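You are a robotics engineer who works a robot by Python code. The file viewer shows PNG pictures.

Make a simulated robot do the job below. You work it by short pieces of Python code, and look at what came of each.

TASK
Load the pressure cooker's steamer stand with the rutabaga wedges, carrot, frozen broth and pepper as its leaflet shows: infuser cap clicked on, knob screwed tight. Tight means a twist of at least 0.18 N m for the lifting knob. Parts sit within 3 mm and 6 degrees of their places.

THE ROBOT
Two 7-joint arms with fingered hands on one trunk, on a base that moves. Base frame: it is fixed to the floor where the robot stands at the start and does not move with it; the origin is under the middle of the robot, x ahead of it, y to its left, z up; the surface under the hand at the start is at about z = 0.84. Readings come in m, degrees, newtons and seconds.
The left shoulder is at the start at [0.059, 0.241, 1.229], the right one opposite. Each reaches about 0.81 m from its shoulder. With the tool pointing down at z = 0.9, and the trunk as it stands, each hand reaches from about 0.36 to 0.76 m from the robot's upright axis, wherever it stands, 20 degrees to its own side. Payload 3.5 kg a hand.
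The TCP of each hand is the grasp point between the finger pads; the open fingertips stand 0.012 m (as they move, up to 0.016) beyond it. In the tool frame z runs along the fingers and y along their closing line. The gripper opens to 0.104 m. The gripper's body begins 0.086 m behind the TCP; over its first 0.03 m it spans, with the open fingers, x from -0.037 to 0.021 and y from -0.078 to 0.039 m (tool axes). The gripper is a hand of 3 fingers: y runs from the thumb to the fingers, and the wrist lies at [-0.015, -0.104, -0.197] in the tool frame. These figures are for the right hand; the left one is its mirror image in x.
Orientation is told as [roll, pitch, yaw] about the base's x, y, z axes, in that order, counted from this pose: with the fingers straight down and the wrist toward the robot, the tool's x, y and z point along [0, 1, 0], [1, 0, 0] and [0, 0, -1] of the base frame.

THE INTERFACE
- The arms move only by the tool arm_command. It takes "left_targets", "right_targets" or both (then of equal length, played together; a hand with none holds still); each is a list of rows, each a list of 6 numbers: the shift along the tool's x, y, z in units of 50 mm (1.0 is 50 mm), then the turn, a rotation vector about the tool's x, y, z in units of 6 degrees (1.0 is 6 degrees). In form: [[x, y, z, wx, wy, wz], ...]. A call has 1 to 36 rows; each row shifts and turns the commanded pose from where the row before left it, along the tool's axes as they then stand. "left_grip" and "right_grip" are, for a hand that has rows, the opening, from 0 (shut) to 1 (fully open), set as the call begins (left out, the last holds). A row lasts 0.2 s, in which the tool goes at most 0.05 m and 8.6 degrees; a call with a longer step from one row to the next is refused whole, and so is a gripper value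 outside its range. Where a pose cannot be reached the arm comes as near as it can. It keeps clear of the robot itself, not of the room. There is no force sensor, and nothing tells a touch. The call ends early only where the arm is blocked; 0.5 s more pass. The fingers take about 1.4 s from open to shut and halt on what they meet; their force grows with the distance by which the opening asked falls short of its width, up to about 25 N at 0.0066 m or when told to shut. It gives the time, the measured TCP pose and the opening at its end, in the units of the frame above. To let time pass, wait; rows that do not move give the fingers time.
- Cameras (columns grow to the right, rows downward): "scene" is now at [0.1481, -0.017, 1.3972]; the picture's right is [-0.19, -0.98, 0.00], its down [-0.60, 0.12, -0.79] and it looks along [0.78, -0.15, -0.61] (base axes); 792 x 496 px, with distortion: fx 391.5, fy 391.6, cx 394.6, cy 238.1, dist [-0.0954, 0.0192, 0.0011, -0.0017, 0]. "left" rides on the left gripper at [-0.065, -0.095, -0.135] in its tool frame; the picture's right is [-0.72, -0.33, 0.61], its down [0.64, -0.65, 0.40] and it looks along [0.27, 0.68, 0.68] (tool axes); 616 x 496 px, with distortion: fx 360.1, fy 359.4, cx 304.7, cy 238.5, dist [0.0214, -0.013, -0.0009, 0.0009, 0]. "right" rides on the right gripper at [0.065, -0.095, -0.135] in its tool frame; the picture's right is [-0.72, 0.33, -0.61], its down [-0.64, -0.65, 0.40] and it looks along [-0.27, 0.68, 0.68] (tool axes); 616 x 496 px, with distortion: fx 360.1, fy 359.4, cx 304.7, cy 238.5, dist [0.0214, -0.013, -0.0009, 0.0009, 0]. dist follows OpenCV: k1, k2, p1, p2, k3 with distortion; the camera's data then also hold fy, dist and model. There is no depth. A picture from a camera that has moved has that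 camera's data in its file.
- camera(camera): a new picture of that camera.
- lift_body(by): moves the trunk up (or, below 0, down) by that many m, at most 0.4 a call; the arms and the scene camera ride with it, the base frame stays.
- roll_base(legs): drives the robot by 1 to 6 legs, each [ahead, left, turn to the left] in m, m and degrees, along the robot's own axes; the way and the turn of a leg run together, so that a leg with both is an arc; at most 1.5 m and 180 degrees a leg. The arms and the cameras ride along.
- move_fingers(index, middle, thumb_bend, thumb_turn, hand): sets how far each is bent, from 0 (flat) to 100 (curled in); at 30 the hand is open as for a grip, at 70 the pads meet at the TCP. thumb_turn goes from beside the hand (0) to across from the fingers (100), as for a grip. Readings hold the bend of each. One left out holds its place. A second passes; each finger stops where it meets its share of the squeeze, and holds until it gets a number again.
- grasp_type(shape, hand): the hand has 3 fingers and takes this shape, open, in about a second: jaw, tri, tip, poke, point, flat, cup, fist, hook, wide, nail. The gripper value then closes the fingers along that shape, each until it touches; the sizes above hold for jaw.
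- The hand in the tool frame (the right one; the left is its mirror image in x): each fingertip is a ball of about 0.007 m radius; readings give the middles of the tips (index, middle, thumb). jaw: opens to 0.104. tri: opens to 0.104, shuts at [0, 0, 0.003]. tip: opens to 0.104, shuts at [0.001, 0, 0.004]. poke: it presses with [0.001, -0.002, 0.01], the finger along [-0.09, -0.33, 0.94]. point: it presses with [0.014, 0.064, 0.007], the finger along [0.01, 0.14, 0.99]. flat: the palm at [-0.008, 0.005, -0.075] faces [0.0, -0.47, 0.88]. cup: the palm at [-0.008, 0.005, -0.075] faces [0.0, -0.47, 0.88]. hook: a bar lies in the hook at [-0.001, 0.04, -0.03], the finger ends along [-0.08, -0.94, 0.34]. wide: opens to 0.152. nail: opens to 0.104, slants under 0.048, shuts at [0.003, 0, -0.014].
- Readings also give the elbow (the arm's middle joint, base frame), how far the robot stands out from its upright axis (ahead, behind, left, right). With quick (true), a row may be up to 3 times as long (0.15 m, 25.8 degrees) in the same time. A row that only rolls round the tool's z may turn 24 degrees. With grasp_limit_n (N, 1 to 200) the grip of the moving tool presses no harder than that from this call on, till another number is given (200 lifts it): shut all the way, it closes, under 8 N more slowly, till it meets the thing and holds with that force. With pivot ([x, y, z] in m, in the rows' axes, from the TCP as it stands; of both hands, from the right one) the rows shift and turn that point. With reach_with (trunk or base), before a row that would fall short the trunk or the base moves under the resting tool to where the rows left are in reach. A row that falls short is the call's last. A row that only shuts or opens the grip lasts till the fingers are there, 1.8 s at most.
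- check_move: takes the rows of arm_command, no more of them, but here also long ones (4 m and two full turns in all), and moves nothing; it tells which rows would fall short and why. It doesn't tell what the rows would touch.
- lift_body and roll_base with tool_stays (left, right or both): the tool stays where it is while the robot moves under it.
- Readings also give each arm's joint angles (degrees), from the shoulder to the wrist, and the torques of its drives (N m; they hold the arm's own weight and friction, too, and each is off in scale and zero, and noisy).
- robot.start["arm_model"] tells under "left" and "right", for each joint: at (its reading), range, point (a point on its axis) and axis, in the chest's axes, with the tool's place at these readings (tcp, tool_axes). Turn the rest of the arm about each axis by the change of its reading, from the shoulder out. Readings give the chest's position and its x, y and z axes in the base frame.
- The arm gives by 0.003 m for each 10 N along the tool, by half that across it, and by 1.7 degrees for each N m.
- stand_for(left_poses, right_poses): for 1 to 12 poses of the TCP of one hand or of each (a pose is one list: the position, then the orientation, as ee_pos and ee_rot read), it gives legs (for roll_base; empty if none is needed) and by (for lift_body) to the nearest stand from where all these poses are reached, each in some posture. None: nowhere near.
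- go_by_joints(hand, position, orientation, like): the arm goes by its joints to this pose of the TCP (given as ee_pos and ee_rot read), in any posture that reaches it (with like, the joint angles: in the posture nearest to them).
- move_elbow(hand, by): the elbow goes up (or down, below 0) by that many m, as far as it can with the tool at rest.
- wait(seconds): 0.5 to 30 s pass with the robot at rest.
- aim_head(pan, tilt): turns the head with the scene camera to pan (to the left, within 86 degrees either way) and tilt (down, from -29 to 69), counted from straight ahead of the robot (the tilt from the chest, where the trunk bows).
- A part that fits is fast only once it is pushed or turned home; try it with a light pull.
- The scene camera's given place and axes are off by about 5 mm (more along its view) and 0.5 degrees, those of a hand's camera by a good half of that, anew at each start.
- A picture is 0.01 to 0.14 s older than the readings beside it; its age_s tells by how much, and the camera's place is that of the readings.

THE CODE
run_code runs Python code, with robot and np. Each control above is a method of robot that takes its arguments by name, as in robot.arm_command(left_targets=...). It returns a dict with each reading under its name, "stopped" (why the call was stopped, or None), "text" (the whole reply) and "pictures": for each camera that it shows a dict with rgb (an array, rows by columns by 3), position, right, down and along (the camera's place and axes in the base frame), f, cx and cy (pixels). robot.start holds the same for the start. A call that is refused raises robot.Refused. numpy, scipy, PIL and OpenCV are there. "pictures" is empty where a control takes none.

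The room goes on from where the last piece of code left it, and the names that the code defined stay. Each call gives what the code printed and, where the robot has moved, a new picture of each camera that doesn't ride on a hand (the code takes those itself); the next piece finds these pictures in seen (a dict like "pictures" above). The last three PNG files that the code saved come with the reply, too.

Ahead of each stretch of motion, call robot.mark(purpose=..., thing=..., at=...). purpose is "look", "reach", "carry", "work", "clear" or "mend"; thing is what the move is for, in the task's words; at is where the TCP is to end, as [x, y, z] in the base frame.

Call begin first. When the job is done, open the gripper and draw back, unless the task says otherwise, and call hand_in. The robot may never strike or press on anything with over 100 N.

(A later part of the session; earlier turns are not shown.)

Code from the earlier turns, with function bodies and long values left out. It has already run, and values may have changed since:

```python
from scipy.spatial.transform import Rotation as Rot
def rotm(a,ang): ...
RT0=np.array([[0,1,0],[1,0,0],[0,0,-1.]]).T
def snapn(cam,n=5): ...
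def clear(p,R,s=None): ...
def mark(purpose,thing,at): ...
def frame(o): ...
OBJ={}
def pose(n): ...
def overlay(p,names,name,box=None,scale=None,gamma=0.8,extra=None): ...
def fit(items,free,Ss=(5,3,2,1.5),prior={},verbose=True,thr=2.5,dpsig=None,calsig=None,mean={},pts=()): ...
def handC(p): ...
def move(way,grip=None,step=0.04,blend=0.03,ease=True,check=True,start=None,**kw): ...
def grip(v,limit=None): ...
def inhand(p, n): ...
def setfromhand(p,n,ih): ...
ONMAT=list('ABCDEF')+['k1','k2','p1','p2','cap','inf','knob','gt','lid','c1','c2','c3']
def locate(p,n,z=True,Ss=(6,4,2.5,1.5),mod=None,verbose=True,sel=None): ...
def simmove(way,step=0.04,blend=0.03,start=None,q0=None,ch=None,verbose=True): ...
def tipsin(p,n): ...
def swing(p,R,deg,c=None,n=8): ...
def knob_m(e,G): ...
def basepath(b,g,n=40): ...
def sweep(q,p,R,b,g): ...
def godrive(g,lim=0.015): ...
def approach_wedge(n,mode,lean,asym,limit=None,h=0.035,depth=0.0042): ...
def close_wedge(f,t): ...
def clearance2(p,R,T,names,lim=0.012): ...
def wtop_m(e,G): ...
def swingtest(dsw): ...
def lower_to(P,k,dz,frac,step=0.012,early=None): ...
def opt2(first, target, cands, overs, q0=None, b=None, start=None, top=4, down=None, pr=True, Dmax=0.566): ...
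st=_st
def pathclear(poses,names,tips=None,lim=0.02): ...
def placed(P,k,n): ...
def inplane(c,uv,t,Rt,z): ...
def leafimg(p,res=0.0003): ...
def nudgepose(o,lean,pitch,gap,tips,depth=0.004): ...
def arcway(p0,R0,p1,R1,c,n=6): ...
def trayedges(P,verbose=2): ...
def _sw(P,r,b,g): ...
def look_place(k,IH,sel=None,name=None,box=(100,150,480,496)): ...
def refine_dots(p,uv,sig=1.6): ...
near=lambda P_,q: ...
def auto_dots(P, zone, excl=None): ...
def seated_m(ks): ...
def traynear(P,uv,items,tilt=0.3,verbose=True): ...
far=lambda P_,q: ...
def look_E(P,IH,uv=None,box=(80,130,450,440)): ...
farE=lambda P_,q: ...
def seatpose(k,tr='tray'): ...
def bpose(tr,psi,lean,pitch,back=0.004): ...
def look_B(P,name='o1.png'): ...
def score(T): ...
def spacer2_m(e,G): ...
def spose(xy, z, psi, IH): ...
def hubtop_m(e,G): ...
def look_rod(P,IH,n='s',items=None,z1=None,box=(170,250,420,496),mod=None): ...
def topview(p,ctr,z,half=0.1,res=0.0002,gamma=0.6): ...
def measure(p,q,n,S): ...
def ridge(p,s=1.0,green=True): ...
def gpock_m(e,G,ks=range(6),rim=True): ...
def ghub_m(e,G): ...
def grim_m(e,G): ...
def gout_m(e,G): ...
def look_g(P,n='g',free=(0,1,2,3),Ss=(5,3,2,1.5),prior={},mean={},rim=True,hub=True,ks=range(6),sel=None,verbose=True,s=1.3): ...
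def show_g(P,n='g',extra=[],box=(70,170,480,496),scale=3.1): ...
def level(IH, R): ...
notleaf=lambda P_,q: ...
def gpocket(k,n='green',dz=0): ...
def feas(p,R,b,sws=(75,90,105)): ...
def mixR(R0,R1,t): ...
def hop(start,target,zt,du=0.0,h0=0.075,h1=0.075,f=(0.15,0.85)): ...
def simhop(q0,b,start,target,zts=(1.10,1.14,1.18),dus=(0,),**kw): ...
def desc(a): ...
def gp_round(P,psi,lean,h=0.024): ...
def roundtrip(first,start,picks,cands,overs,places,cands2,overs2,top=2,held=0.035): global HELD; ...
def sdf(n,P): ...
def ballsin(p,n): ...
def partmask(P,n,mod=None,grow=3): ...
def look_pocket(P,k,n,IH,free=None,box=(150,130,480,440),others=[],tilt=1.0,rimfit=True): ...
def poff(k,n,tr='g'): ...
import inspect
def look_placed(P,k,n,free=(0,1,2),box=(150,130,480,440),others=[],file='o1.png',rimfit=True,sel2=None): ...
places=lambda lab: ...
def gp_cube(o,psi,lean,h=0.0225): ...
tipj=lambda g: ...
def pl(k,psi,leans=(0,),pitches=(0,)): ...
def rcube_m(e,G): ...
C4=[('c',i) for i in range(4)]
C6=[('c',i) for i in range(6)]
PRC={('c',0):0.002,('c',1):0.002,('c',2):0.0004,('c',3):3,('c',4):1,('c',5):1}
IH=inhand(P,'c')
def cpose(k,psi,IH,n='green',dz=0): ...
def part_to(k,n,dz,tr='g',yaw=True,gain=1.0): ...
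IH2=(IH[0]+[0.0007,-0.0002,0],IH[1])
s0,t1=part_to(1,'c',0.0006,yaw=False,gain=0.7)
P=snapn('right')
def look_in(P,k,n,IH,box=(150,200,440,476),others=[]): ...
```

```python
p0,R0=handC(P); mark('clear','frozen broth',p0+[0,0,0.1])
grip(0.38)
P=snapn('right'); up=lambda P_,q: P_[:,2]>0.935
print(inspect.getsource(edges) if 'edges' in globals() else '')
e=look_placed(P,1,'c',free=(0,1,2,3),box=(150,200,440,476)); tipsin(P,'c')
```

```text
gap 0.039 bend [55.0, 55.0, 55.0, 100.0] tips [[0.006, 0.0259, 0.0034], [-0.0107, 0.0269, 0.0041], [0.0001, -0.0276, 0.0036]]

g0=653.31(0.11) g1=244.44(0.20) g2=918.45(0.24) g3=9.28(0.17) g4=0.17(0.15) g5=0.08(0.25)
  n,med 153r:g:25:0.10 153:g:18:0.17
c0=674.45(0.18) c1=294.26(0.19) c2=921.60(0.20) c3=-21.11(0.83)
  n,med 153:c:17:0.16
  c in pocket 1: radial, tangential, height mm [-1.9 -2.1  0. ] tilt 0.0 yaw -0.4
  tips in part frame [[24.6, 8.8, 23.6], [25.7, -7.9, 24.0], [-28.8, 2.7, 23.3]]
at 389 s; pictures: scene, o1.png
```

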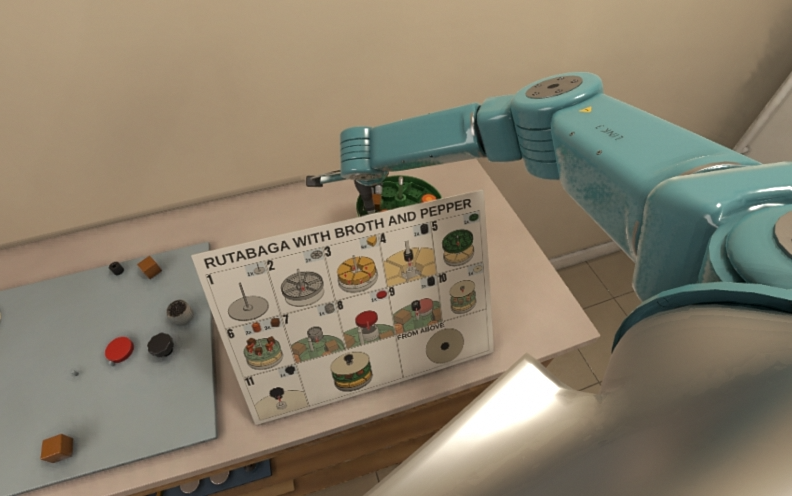

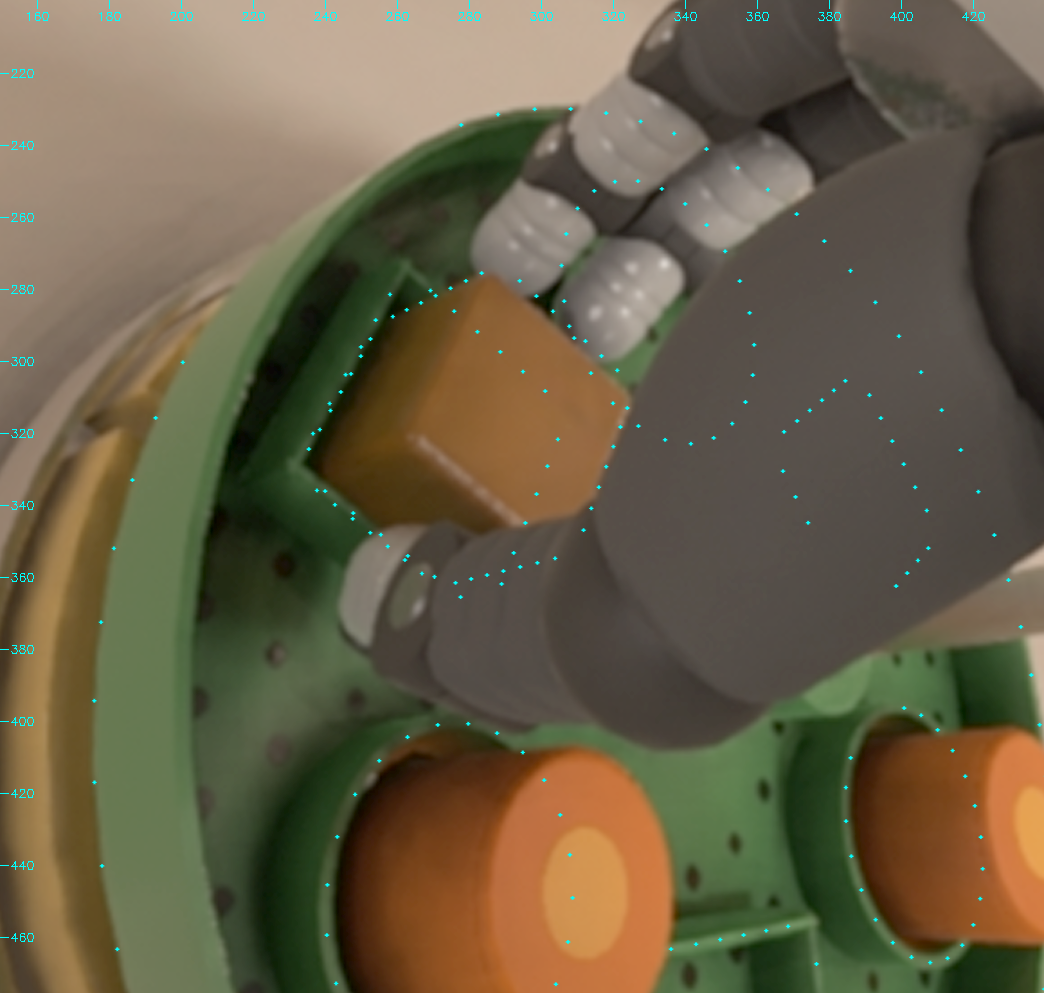

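```python
up=lambda P_,q: P_[:,2]>0.936
def refit_top(P,k,n='c',free=(0,1,3),box=(200,240,380,400),file='o1.png',mod=None):
    o=gpocket(k,'g'); OBJ[n][2]=o[2]; OBJ[n][4]=o[4]; OBJ[n][5]=o[5]
    fit([(P,n,mod,up)],[(n,i) for i in free],Ss=(4,2.5,1.5),prior={(n,0):0.002,(n,1):0.002,(n,3):3}); e=poff(k,n)
    if file: overlay(P,[n,('g',gpock_m)],file,box=box,gamma=0.65)
    return e
setfromhand(P,'c',IH2); e=refit_top(P,1)
def store(name,k,e,yaw=0):
    o=gpocket(k); t,R=frame(o); OBJ[name]=[*(t+R@np.array([e[0],e[1],0])*1e-3),o[3]+yaw,0,0]
OBJ['green'][3]=9.2
p0,R0=handC(P); first=[(p0+[0,0,0.02],R0),(p0+[0,0,0.10],R0)]
picks=[('c3',gp_cube(pose('c3'),31.4,l,0.0235)) for l in(0,8)]
cands=[(0.015,v,h) for v in(0.6,0.68,0.76,0.84) for h in(15,30,45)]
cands2=[(0.015,v,h) for v in(0.05,0.12,0.2,0.3) for h in(20,30,42,55)]
for l in(0,8):
    res=roundtrip(first,(p0,R0),[('c3 lean %d'%l,gp_cube(pose('c3'),31.4,l,0.0235))],cands,[(1.18,None,0)],lambda _:pl(5,39,(l,)),cands2,[(1.18,None,0)])
```

```text
c0=673.31(0.25) c1=295.64(0.29) c3=-21.05(1.71)
  n,med 153:c:7:0.10
  c in pocket 1: radial, tangential, height mm [-1.  -0.6  0. ] tilt 0.0 yaw -0.3
pick c3 lean 0 0.71 g [0.015, 0.68, 45] over (1.18, None, 0) m 41 leaf 0.024 wall 0.116 rod 0.130 q2 65 dq 11 [ 62.  47. -99.  59.  47. -25.  61.]
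     place (5, 39, 0) 1.11 g [0.015, 0.05, 42] over (1.18, None, 0) m 48 leaf 0.034 wall 0.136 rod 0.132 q2 57 dq 7 [ 71.  42. -98.  64.  56. -33.  47.]
pick c3 lean 8 0.53 g [0.015, 0.68, 45] over (1.18, None, 0) m 41 leaf 0.024 wall 0.114 rod 0.130 q2 68 dq 12 [ 61.  48. -99.  55.  65. -17.  47.]
     place (5, 39, 8) 1.14 g [0.015, 0.05, 42] over (1.18, None, 0) m 48 leaf 0.035 wall 0.133 rod 0.132 q2 60 dq 7 [ 70.  44. -96.  60.  70. -27.  36.]
at 389 s; pictures: o1.png
```

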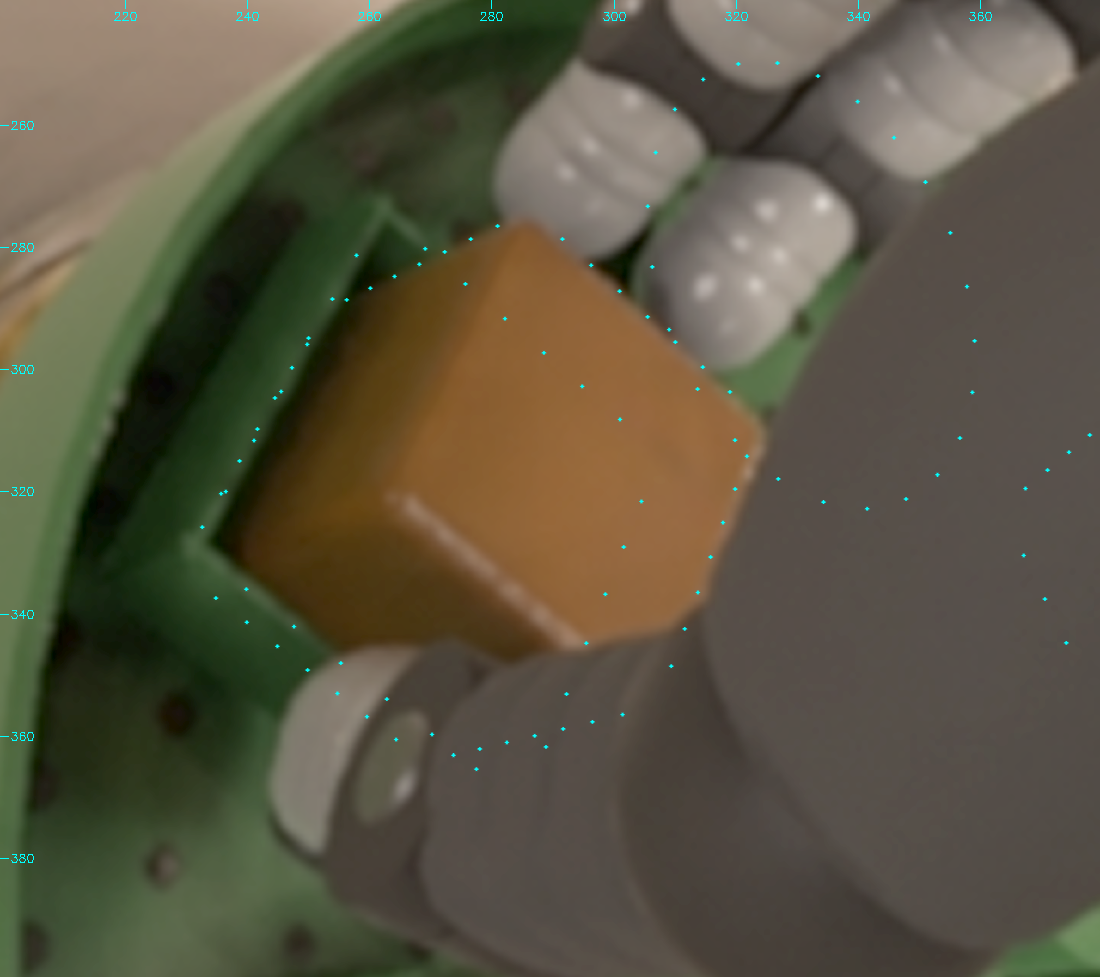

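```python
store('c2',1,e); HELD=[0.03]
tg=gp_cube(pose('c3'),31.4,0,0.0235)
o=opt2(first,tg,[(0.02,v,h) for v in(0.62,0.68,0.74,0.8) for h in(30,38,45)],[(1.18,None,0)],start=(p0,R0),top=8)
print(clearance2(*tg,tipj(0.046),['p2','inf'],lim=0.05))
```

```text
0.73 g [ 0.02  0.62 45.  ] over (1.18, None, 0) m 41 leaf 0.024 wall 0.110 rod 0.143 err 0.0000 q2 55 dq 10 q [ 63.  37. -97.  49.  51. -27.  57.]
0.71 g [ 0.02  0.74 38.  ] over (1.18, None, 0) m 41 leaf 0.024 wall 0.127 rod 0.132 err 0.0000 q2 63 dq 10 q [ 63.  45. -99.  58.  51. -23.  52.]
0.71 g [ 0.02  0.68 45.  ] over (1.18, None, 0) m 41 leaf 0.024 wall 0.118 rod 0.130 err 0.0000 q2 66 dq 11 q [ 62.  48. -99.  60.  44. -26.  63.]
0.69 g [ 0.02  0.68 38.  ] over (1.18, None, 0) m 41 leaf 0.023 wall 0.122 rod 0.152 err 0.0000 q2 53 dq 9 q [ 63.  35. -97.  48.  55. -25.  48.]
0.68 g [ 0.02  0.74 45.  ] over (1.18, None, 0) m 41 leaf 0.024 wall 0.124 rod 0.129 err 0.0000 q2 76 dq 13 q [  61.   57. -101.   68.   40.  -22.   67.]
0.66 g [ 0.02  0.8  30.  ] over (1.18, None, 0) m 41 leaf 0.024 wall 0.133 rod 0.142 err 0.0000 q2 58 dq 10 q [ 63.  40. -98.  51.  67. -20.  30.]
0.59 g [ 0.02  0.8  38.  ] over (1.18, None, 0) m 41 leaf 0.024 wall 0.130 rod 0.129 err 0.0000 q2 73 dq 12 q [  62.   54. -101.   64.   51.  -19.   51.]
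0.47 g [ 0.02  0.74 30.  ] over (1.18, None, 0) m 40 leaf 0.017 wall 0.131 rod 0.170 err 0.0000 q2 50 dq 9 q [ 63.  30. -96.  43.  66. -23.  30.]
[(31.5, 'index', 'p2'), (47.3, 'middle', 'p2')]
at 389 s; pictures: none, as the robot has not moved
```

```python
T=opt2(first,tg,[(0.02,0.69,41)],[(1.18,None,0)],start=(p0,R0))[0]
move(T['way'],step=0.035,blend=0.03,start=(p0,R0))
mark('reach','frozen broth',tg[0])
godrive(T['g'])
way=[(tg[0]+[0,0,0.12],tg[1]),(tg[0]+[0,0,0.04],tg[1])]
s=simmove(way); assert s['m']>15 and s['leaf']>0.02 and s['err']<0.002
move(way,grip=0.46,step=0.04,blend=0.04)
P=snapn('right')
OBJ['c']=list(pose('c3'))+[0,0]
fit([(P,'c')],C4,Ss=(8,5,3,2,1.5),prior={('c',2):0.001}); tipsin(P,'c')
overlay(P,['c','p2'],'o1.png',gamma=0.7);
```

```text
0.72 g [ 0.02  0.69 41.  ] over (1.18, None, 0) m 42 leaf 0.024 wall 0.121 rod 0.135 err 0.0000 q2 60 dq 10 q [ 63.  42. -98.  56.  49. -25.  56.]
rows 10 err mm [ 0.4  3.4 -1.3] (reading [ 3.8  3.6 -1.5] ) deg [ 0.08 -0.21  0.19] gap 0.0398 elbow [0.377 0.069 1.366] q [94.2, 59.4, -90.2, 86.4, 67.1, -62.4, 42.1]
sweep clearance leaf, wall, rod [0.168 0.118 0.135]
base [ 0.023  0.688 40.9  ]
sim q [ 67.  48. -98.  65.  49. -31.  56.] err 0.0000 margin 49 (j3) leaf 0.052 wall 0.136 q2max 59 dq 6 elb [0.49 0.51 1.26]
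rows 8 err mm [ 0.5 -0.6 -0. ] (reading [ 1.1 -0.8 -1.2] ) deg [-0.01  0.02 -0.1 ] gap 0.046 elbow [0.488 0.51  1.258] q [66.8, 47.9, -97.9, 65.0, 49.3, -30.7, 56.3]
c0=711.07(0.34) c1=769.91(0.09) c2=851.61(0.56) c3=32.39(0.63)
  n,med 154:c:33:0.08
  tips in part frame [[31.4, 7.3, 62.6], [30.9, -9.4, 62.6], [-30.6, 2.7, 63.7]]
at 396 s; pictures: scene, o1.png
```

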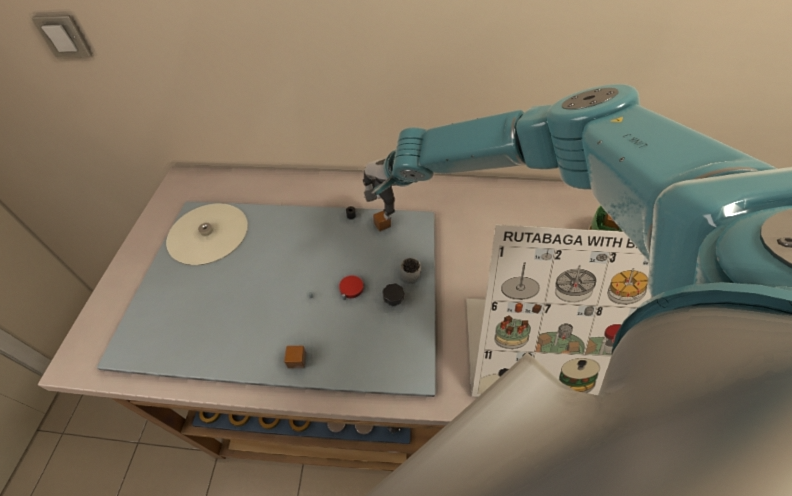

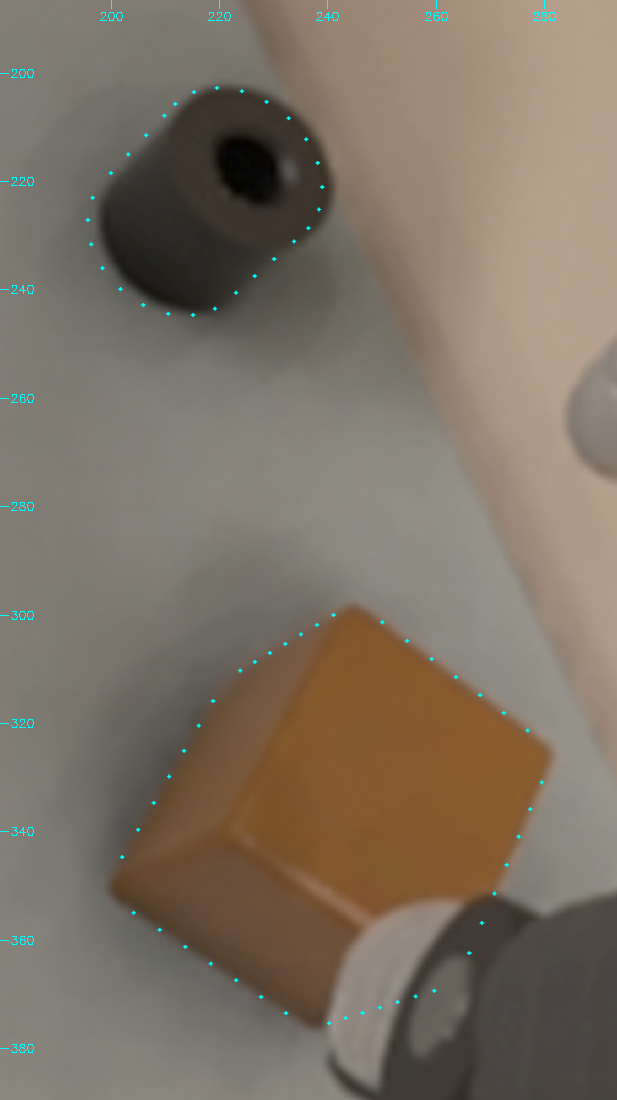

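```python
locate(P,'p2',z=False)
p0,R0=handC(P); c=pose('c'); tg=gp_cube(c,c[3],0,0.0235)
move([(np.r_[tg[0][:2],p0[2]-0.012],tg[1]),tg],step=0.014,blend=0.005,start=(p0,R0))
P=snapn('right'); fit([(P,'c')],C4,Ss=(6,4,2.5,1.5),prior={('c',2):0.0007}); tipsin(P,'c')
def tips_part(P,n):
    pp,R_=handC(P); t,Ro=frame(pose(n)); return np.array([Ro.T@(pp+R_@np.array(T)-t)*1000 for T in P['st']['right_fingertips']])
t=tips_part(P,'c')
if t[0,1]<10.8 and t[1,1]>-10.8 and 21<t[:,2].min() and t[:,2].max()<26.2 and abs(t[0,0]+t[2,0])<5:
    grip(0,12); P=snapn('right'); fit([(P,'c')],C6,Ss=(5,3,2,1.5),prior=PRC); tipsin(P,'c'); IH=inhand(P,'c')
overlay(P,['c'],'o1.png',box=(200,220,400,400),gamma=0.7);
```

```text
p20=735.83(0.14) p21=843.07(0.12)
  n,med 154:p2:28:0.07
rows 4 err mm [-0.2 -0.4  0.7] (reading [-0.6  1.1 -0. ] ) deg [-0.08  0.13 -0.26] gap 0.046 elbow [0.48  0.533 1.237] q [62.5, 42.6, -97.9, 54.9, 51.6, -24.4, 52.6]
c0=710.94(0.41) c1=768.73(0.10) c2=851.59(0.52) c3=32.14(0.66)
  n,med 155:c:25:0.08
  tips in part frame [[32.0, 8.5, 23.4], [31.7, -8.2, 23.4], [-29.9, 2.7, 24.7]]
gap 0.027 bend [60.0, 61.0, 59.0, 100.0] tips [[0.0058, 0.02, 0.003], [-0.0112, 0.0196, 0.0041], [-0.0002, -0.0219, 0.0031]]
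c0=711.13(0.34) c1=768.82(0.17) c2=851.60(0.40) c3=29.39(0.92) c4=-0.18(0.88) c5=-0.08(0.97)
  n,med 156:c:15:0.15
  tips in part frame [[20.3, 9.3, 24.7], [20.7, -7.7, 23.6], [-21.3, 1.3, 24.7]]
at 399 s; pictures: scene, o1.png
```

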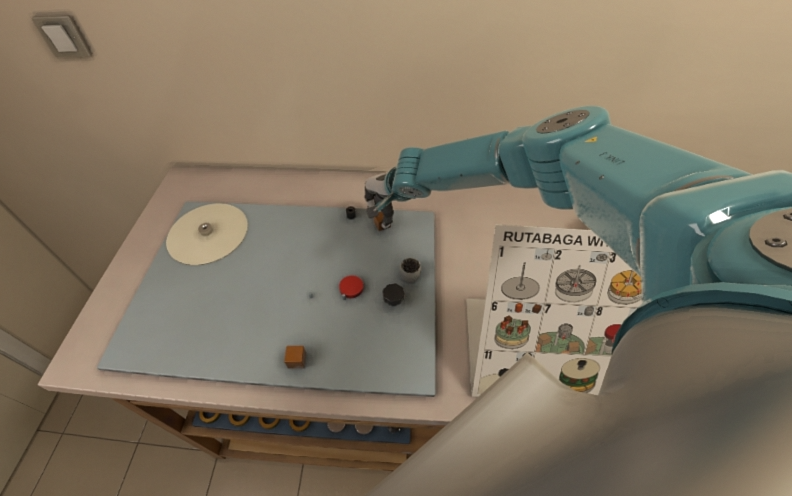

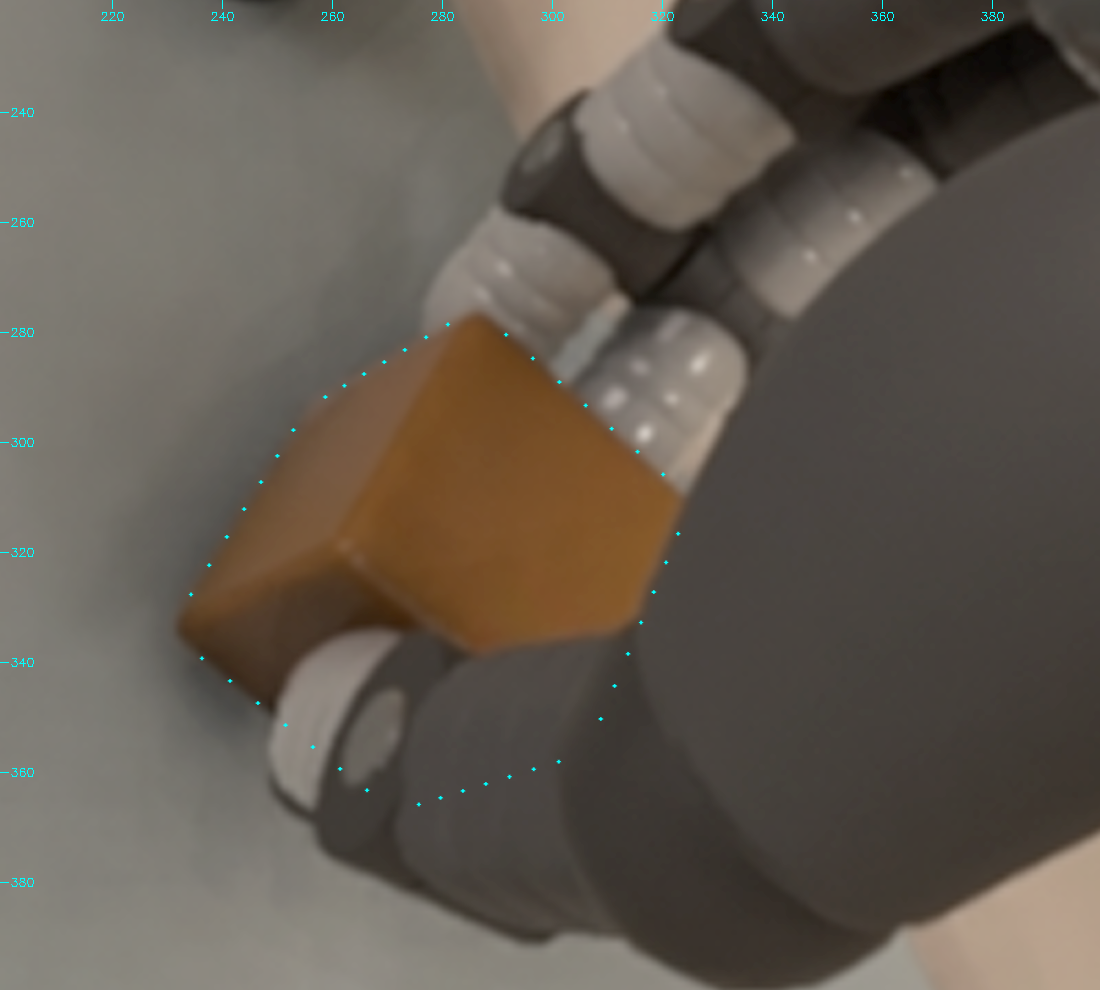

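```python
HELD=[0.04]; p0,R0=handC(P); first=[(p0+[0,0,0.03],R0),(p0+[0,0,0.10],R0)]
tg=cpose(5,39,IH); print(Rot.from_matrix(tg[1]@RT0.T).as_euler('xyz',degrees=True))
o=opt2(first,tg,[(0.015,v,h) for v in(0.05,0.1,0.16) for h in(35,42)],[(1.18,None,0)],start=(p0,R0),top=6); T=o[0]
assert T['s']>0.7
mark('carry','frozen broth',tg[0]); ONMAT.remove('c3')
move(T['way'],step=0.035,blend=0.03,start=(p0,R0))
P=snapn('right',3); setfromhand(P,'c',IH); fit([(P,'c')],C6,Ss=(4,2.5,1.5),prior=PRC); print(((inhand(P,'c')[0]-IH[0])*1000).round(1))
assert st['right_finger_gap']>0.024
godrive(T['g'])
way=[(tg[0]+[0,0,0.12],tg[1]),(tg[0]+[0,0,0.026],tg[1])]
s=simmove(way); print(pathclear(s['poses'],['rod','ghub','grim','k2'])); assert s['m']>15 and s['leaf']>0.02 and s['err']<0.002
move(way,step=0.035,blend=0.04)
P=snapn('right'); OBJ['g']=list(pose('green')); e=look_pocket(P,5,'c',IH,free=[0,1,2,3,4,5],box=(100,150,470,496),others=['k2'],tilt=0.5)
```

```text
[ 0.1664  0.1176 41.9379]
0.97 g [ 0.015  0.05  42.   ] over (1.18, None, 0) m 49 leaf 0.030 wall 0.136 rod 0.132 err 0.0000 q2 54 dq 7 q [ 71.  42. -96.  63.  59. -32.  41.]
0.96 g [ 0.015  0.1   35.   ] over (1.18, None, 0) m 49 leaf 0.030 wall 0.136 rod 0.132 err 0.0000 q2 53 dq 7 q [ 71.  39. -96.  61.  65. -31.  31.]
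0.96 g [ 0.015  0.1   42.   ] over (1.18, None, 0) m 49 leaf 0.030 wall 0.136 rod 0.132 err 0.0000 q2 61 dq 7 q [ 70.  51. -97.  71.  57. -30.  42.]
0.96 g [ 0.015  0.16  35.   ] over (1.18, None, 0) m 49 leaf 0.030 wall 0.136 rod 0.132 err 0.0001 q2 58 dq 7 q [ 70.  49. -97.  69.  65. -28.  30.]
0.95 g [ 0.015  0.05  35.   ] over (1.18, None, 0) m 47 leaf 0.030 wall 0.136 rod 0.132 err 0.0000 q2 52 dq 7 q [ 71.  29. -95.  50.  68. -32.  28.]
0.94 g [ 0.015  0.16  42.   ] over (1.18, None, 0) m 47 leaf 0.030 wall 0.136 rod 0.132 err 0.0000 q2 71 dq 7 q [ 69.  60. -99.  78.  58. -27.  40.]
rows 10 err mm [-2.3 -0.7 -3.8] (reading [-2.1  0.7 -3.2] ) deg [ 0.07 -0.22  0.24] gap 0.0255 elbow [0.505 0.499 1.368] q [95.1, 53.4, -91.6, 81.4, 72.2, -58.8, 33.5]
c0=699.84(0.33) c1=825.58(0.18) c2=1148.51(0.40) c3=38.21(0.85) c4=-0.44(0.90) c5=-0.49(0.96)
  n,med 157:c:15:0.07
[-0.8  0.3 -0. ]
sweep clearance leaf, wall, rod [0.165 0.152 0.128]
base [ 0.025  0.049 41.7  ]
sim q [ 74.  46. -98.  71.  57. -36.  45.] err 0.0001 margin 49 (j3) leaf 0.049 wall 0.146 q2max 53 dq 4 elb [ 0.51 -0.11  1.28]
[]
rows 7 err mm [-0.3 -0.9  1.4] (reading [-0.3 -1.1  0.5] ) deg [ 0.08 -0.12  0.27] gap 0.0258 elbow [ 0.509 -0.108  1.282] q [74.0, 45.7, -97.2, 71.4, 56.1, -36.4, 45.5]
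c0=690.76(0.33) c1=200.46(0.16) c2=948.27(0.48) c3=41.54(0.82) c4=-0.05(0.48) c5=-0.22(0.49)
  n,med 158:c:15:0.31
  in-hand change [-0.3 -0.2 -0.1]
g0=656.84(0.07) g1=245.20(0.07) g2=918.37(0.15) g3=9.16(0.07) g4=0.10(0.12) g5=0.19(0.12)
  n,med 158r:g:70:0.26 158:g:30:0.14
  c in pocket 5: radial, tangential, height mm [ 0.  -2.  27.1] tilt 0.4 yaw 2.4
at 407 s; pictures: scene, o1.png
```

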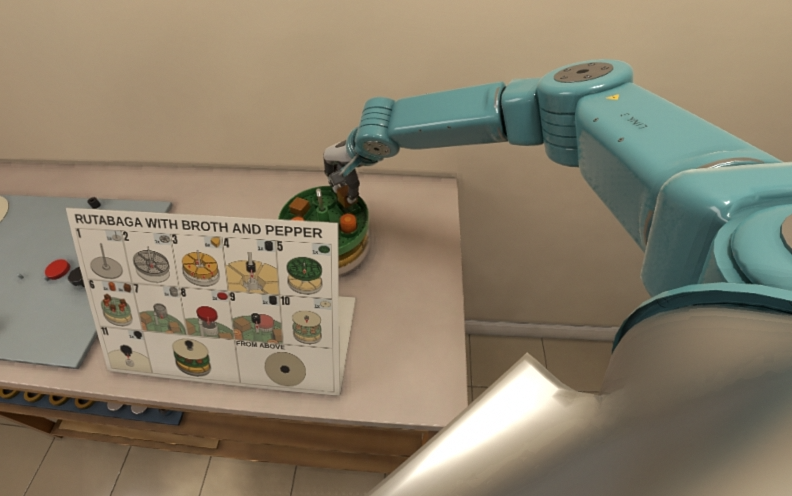

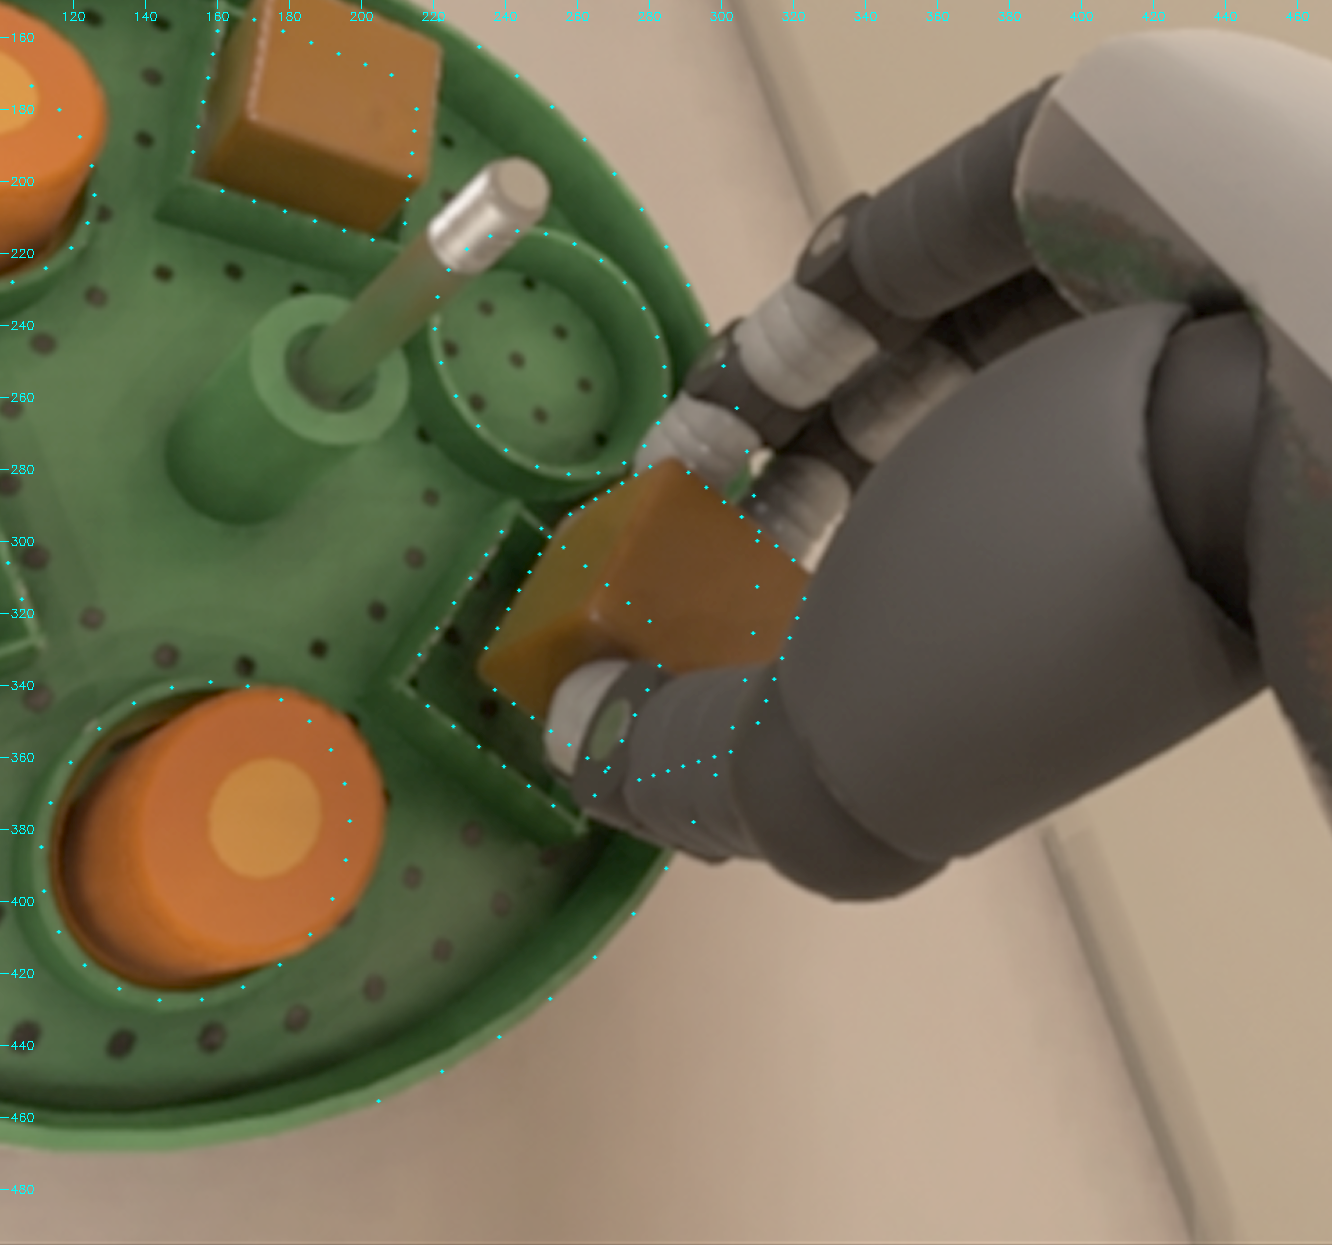

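```python
OBJ['c'][3]-=0.8; IH2=inhand(P,'c')
s0,t1=part_to(5,'c',0.0012,gain=0.85)
move([(np.r_[t1[0][:2],s0[0][2]-0.009],t1[1]),t1],step=0.007,blend=0.002,start=s0)
P=snapn('right'); look_in(P,5,'c',IH2,others=['k2'],box=(150,200,400,440))
```

```text
rows 5 err mm [0.5 0.  0.4] (reading [-1.   1.2 -0.6] ) deg [-0.03 -0.02 -0.03] gap 0.0263 elbow [ 0.499 -0.095  1.27 ] q [70.9, 42.8, -96.8, 66.4, 54.3, -34.2, 47.2]
g0=656.68(0.13) g1=244.08(0.17) g2=918.20(0.28) g3=9.17(0.09) g4=0.30(0.16) g5=0.09(0.11)
  n,med 159r:g:45:0.17 159:g:24:0.23
  c in pocket 5: radial, tangential, height mm [-0.4  1.   1.9] tilt 0.5 yaw -0.0
at 408 s; pictures: scene, o1.png
```

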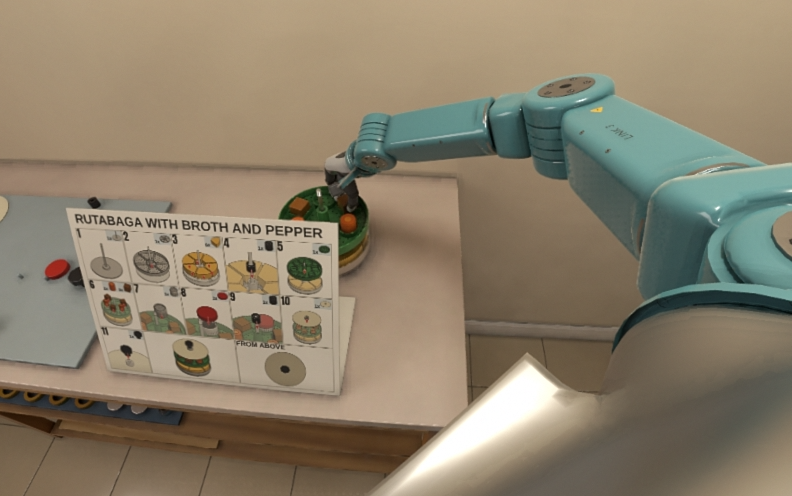

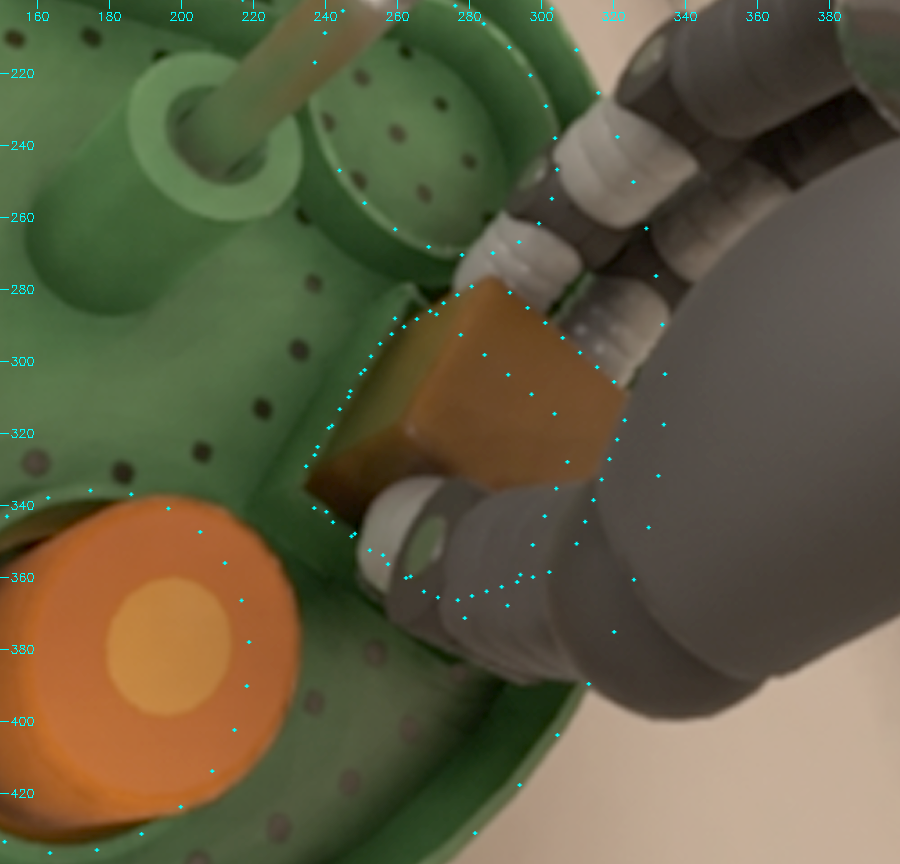

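```python
s0,t1=part_to(5,'c',0.0005,yaw=False,gain=0.5)
move([t1],step=0.007,start=s0)
P=snapn('right',3); look_in(P,5,'c',IH2,others=['k2'],box=(150,200,400,440))
mark('clear','frozen broth',t1[0]+[0,0,0.1]); grip(0.37)
P=snapn('right'); look_in(P,5,'c',IH2,others=['k2'],box=(150,200,400,440)); e=refit_top(P,5); tipsin(P,'c')
```

```text
rows 1 err mm [ 0.4  2.3 -0.9] (reading [ 0.   3.2 -2.4] ) deg [-0.01 -0.14  0.02] gap 0.0263 elbow [ 0.501 -0.096  1.269] q [70.6, 42.5, -96.7, 65.9, 54.2, -33.9, 47.2]
g0=656.72(0.07) g1=245.37(0.06) g2=918.49(0.12) g3=9.69(0.07) g4=0.38(0.11) g5=0.66(0.10)
  n,med 160r:g:52:0.17 160:g:30:0.16
  c in pocket 5: radial, tangential, height mm [-0.7  0.9 -0.3] tilt 1.1 yaw -0.5
gap 0.0364 bend [55.0, 55.0, 57.0, 100.0] tips [[0.0056, 0.0259, 0.0047], [-0.0111, 0.0261, 0.0039], [0.0005, -0.0277, 0.0032]]
g0=655.48(0.10) g1=244.99(0.14) g2=919.23(0.24) g3=9.98(0.08) g4=0.37(0.15) g5=0.10(0.11)
  n,med 161r:g:46:0.17 161:g:21:0.10
  c in pocket 5: radial, tangential, height mm [-0.3  0.2 -0.8] tilt 0.6 yaw -0.8
c0=691.41(0.96) c1=203.34(0.38) c3=39.31(2.87)
  n,med 161:c:4:0.11
  c in pocket 5: radial, tangential, height mm [-1.   0.8 -0. ] tilt 0.0 yaw -0.7
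  tips in part frame [[26.0, 8.4, 22.1], [26.6, -8.3, 23.0], [-27.4, 2.1, 23.8]]
at 411 s; pictures: scene, o1.png
```

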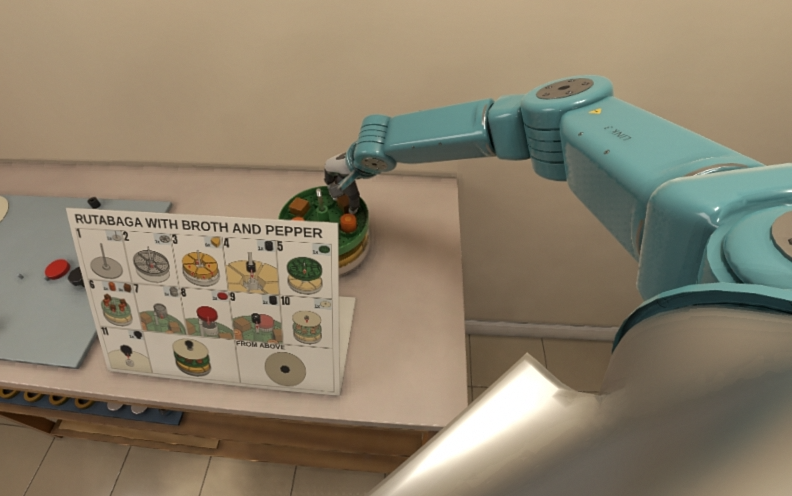

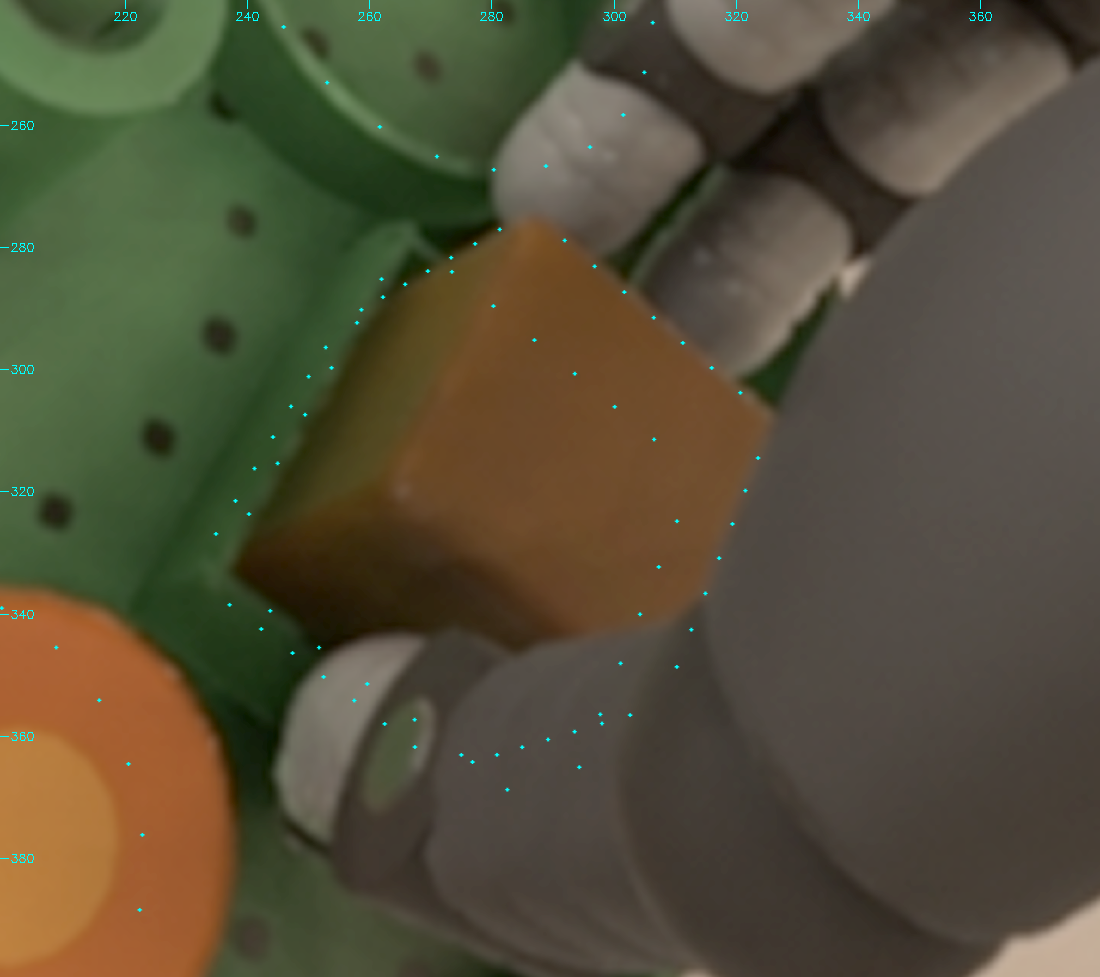

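```python
OBJ['green'][3]=9.9
for n,k,ee in(('k1',2,(-0.1,-1.5)),('k2',4,(-0.9,0.8)),('c2',1,(-1,-0.6)),('c3',5,e)): store(n,k,ee)
p0,R0=handC(P); first=[(p0+[0,0,0.02],R0),(p0+[0,0,0.10],R0)]
for l in(0,-4,-8):
    tg=gp_cube(gpocket(3),99.9,l,0.0235); print(l,clearance2(*tg,tipj(0.036),['rod','ghub','grim','gwalls','k1','k2'],lim=0.03)[:6],np.round(clear(*tg),3))
cands=[(u,v,h) for u in(-0.14,-0.1) for v in(0.8,0.9,1.0) for h in(15,25,40)]
cands2=[(0.015,v,h) for v in(0.0,0.06,0.12,0.18) for h in(42,50,57,65)]
for l in(0,-4):
    res=roundtrip(first,(p0,R0),[('c1 lean %d'%l,gp_cube(pose('c1'),4.7,l,0.0235))],cands,[(1.18,None,0),(1.18,20,0)],lambda _:pl(3,99.9,(l,)),cands2,[(1.18,None,0),(1.18,70,0)])
```

```text
0 [(3.5, 'middle', 'k1'), (5.1, 'index', 'gwalls'), (5.1, 'middle', 'gwalls'), (5.2, 'thumb', 'gwalls'), (10.8, 'thumb', 'k2'), (13.3, 'index', 'grim')] [0.045 0.209]
-4 [(4.3, 'middle', 'k1'), (4.7, 'index', 'gwalls'), (5.1, 'thumb', 'gwalls'), (5.7, 'middle', 'gwalls'), (11.8, 'thumb', 'k2'), (13.1, 'index', 'grim')] [0.045 0.223]
-8 [(4.2, 'index', 'gwalls'), (5.0, 'thumb', 'gwalls'), (5.2, 'middle', 'k1'), (6.2, 'middle', 'gwalls'), (12.7, 'thumb', 'k2'), (12.8, 'index', 'grim')] [0.042 0.237]
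pick c1 lean 0 0.95 g [-0.14, 1.0, 15] over (1.18, 20, 0) m 24 leaf 0.033 wall 0.159 rod 0.167 q2 59 dq 8 [  61.   42. -102.   92.   18.  -55.   96.]
     place (3, 99.9, 0) 0.97 g [0.015, 0.0, 42] over (1.18, 70, 0) m 37 leaf 0.035 wall 0.209 rod 0.137 q2 50 dq 13 [ 67.  27. -83.  42. 112. -47. -61.]
pick c1 lean -4 0.95 g [-0.14, 1.0, 15] over (1.18, 20, 0) m 24 leaf 0.033 wall 0.159 rod 0.167 q2 59 dq 8 [  62.   40. -104.   91.   19.  -59.   94.]
     place (3, 99.9, -4) 0.99 g [0.015, 0.0, 42] over (1.18, 70, 0) m 37 leaf 0.035 wall 0.223 rod 0.137 q2 49 dq 14 [ 67.  31. -85.  50. 107. -41. -56.]
at 411 s; pictures: none, as the robot has not moved
```

```python
HELD=[0.03]; tg=gp_cube(pose('c1'),4.7,-4,0.0235)
o=opt2(first,tg,[(-0.14,v,h) for v in(0.82,0.88,0.94) for h in(20,27)],[(1.18,20,0)],start=(p0,R0),top=6); T=o[0]; assert T['s']>0.7
move(T['way'],step=0.035,blend=0.03,start=(p0,R0))
mark('reach','frozen broth',tg[0])
godrive(T['g'])
way=[(tg[0]+[0,0,0.12],tg[1]),(tg[0]+[0,0,0.04],tg[1])]
s=simmove(way); assert s['m']>15 and s['leaf']>0.02 and s['err']<0.002
move(way,grip=0.46,step=0.04,blend=0.04)
P=snapn('right')
OBJ['c']=list(pose('c1'))+[0,0]
fit([(P,'c')],C4,Ss=(8,5,3,2,1.5),prior={('c',2):0.001}); tipsin(P,'c')
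overlay(P,['c','cap'],'o1.png',gamma=0.7);
```

```text
0.95 g [-0.14  0.94 20.  ] over (1.18, 20, 0) m 24 leaf 0.033 wall 0.159 rod 0.171 err 0.0000 q2 56 dq 8 q [  63.   36. -105.   91.   20.  -64.  100.]
0.95 g [-0.14  0.88 27.  ] over (1.18, 20, 0) m 23 leaf 0.033 wall 0.159 rod 0.172 err 0.0000 q2 55 dq 9 q [  63.   35. -105.   90.   22.  -69.  105.]
0.95 g [-0.14  0.82 27.  ] over (1.18, 20, 0) m 31 leaf 0.032 wall 0.159 rod 0.177 err 0.0000 q2 50 dq 7 q [  65.   24. -105.   80.   26.  -69.  104.]
0.83 g [-0.14  0.88 20.  ] over (1.18, 20, 0) m 30 leaf 0.029 wall 0.159 rod 0.181 err 0.0000 q2 50 dq 7 q [  64.   26. -105.   83.   24.  -66.  100.]
0.68 g [-0.14  0.94 27.  ] over (1.18, 20, 0) m 17 leaf 0.033 wall 0.159 rod 0.175 err 0.0000 q2 66 dq 10 q [  62.   45. -106.   97.   18.  -66.  105.]
0.42 g [-0.14  0.82 20.  ] over (1.18, 20, 0) m 34 leaf 0.017 wall 0.159 rod 0.205 err 0.0000 q2 49 dq 6 q [  65.   15. -106.   72.   28.  -66.   99.]
rows 10 err mm [0.2 1.1 0.8] (reading [0.3 1.8 0.1] ) deg [ 0.09  0.09 -0.28] gap 0.0363 elbow [ 0.511 -0.149  1.368] q [95.4, 55.9, -90.1, 119.9, 58.9, -76.0, 68.4]
sweep clearance leaf, wall, rod [0.033 0.319 0.171]
base [-0.123  0.93  19.7  ]
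sim q [  67.   38. -105.  100.   23.  -71.  100.] err 0.0000 margin 23 (j4) leaf 0.207 wall 0.440 q2max 55 dq 6 elb [0.26 0.64 1.24]
rows 8 err mm [-1.6  0.3 -1.3] (reading [-0.8  1.6 -1.6] ) deg [-0.04 -0.08 -0.  ] gap 0.0465 elbow [0.257 0.636 1.242] q [66.6, 37.4, -104.4, 99.5, 22.9, -71.3, 99.5]
c0=385.89(0.30) c1=894.00(0.20) c2=851.60(0.52) c3=4.90(0.64)
  n,med 162:c:35:0.11
  tips in part frame [[30.5, 7.5, 60.6], [30.1, -9.0, 62.7], [-32.7, 2.6, 62.8]]
at 420 s; pictures: scene, o1.png
```

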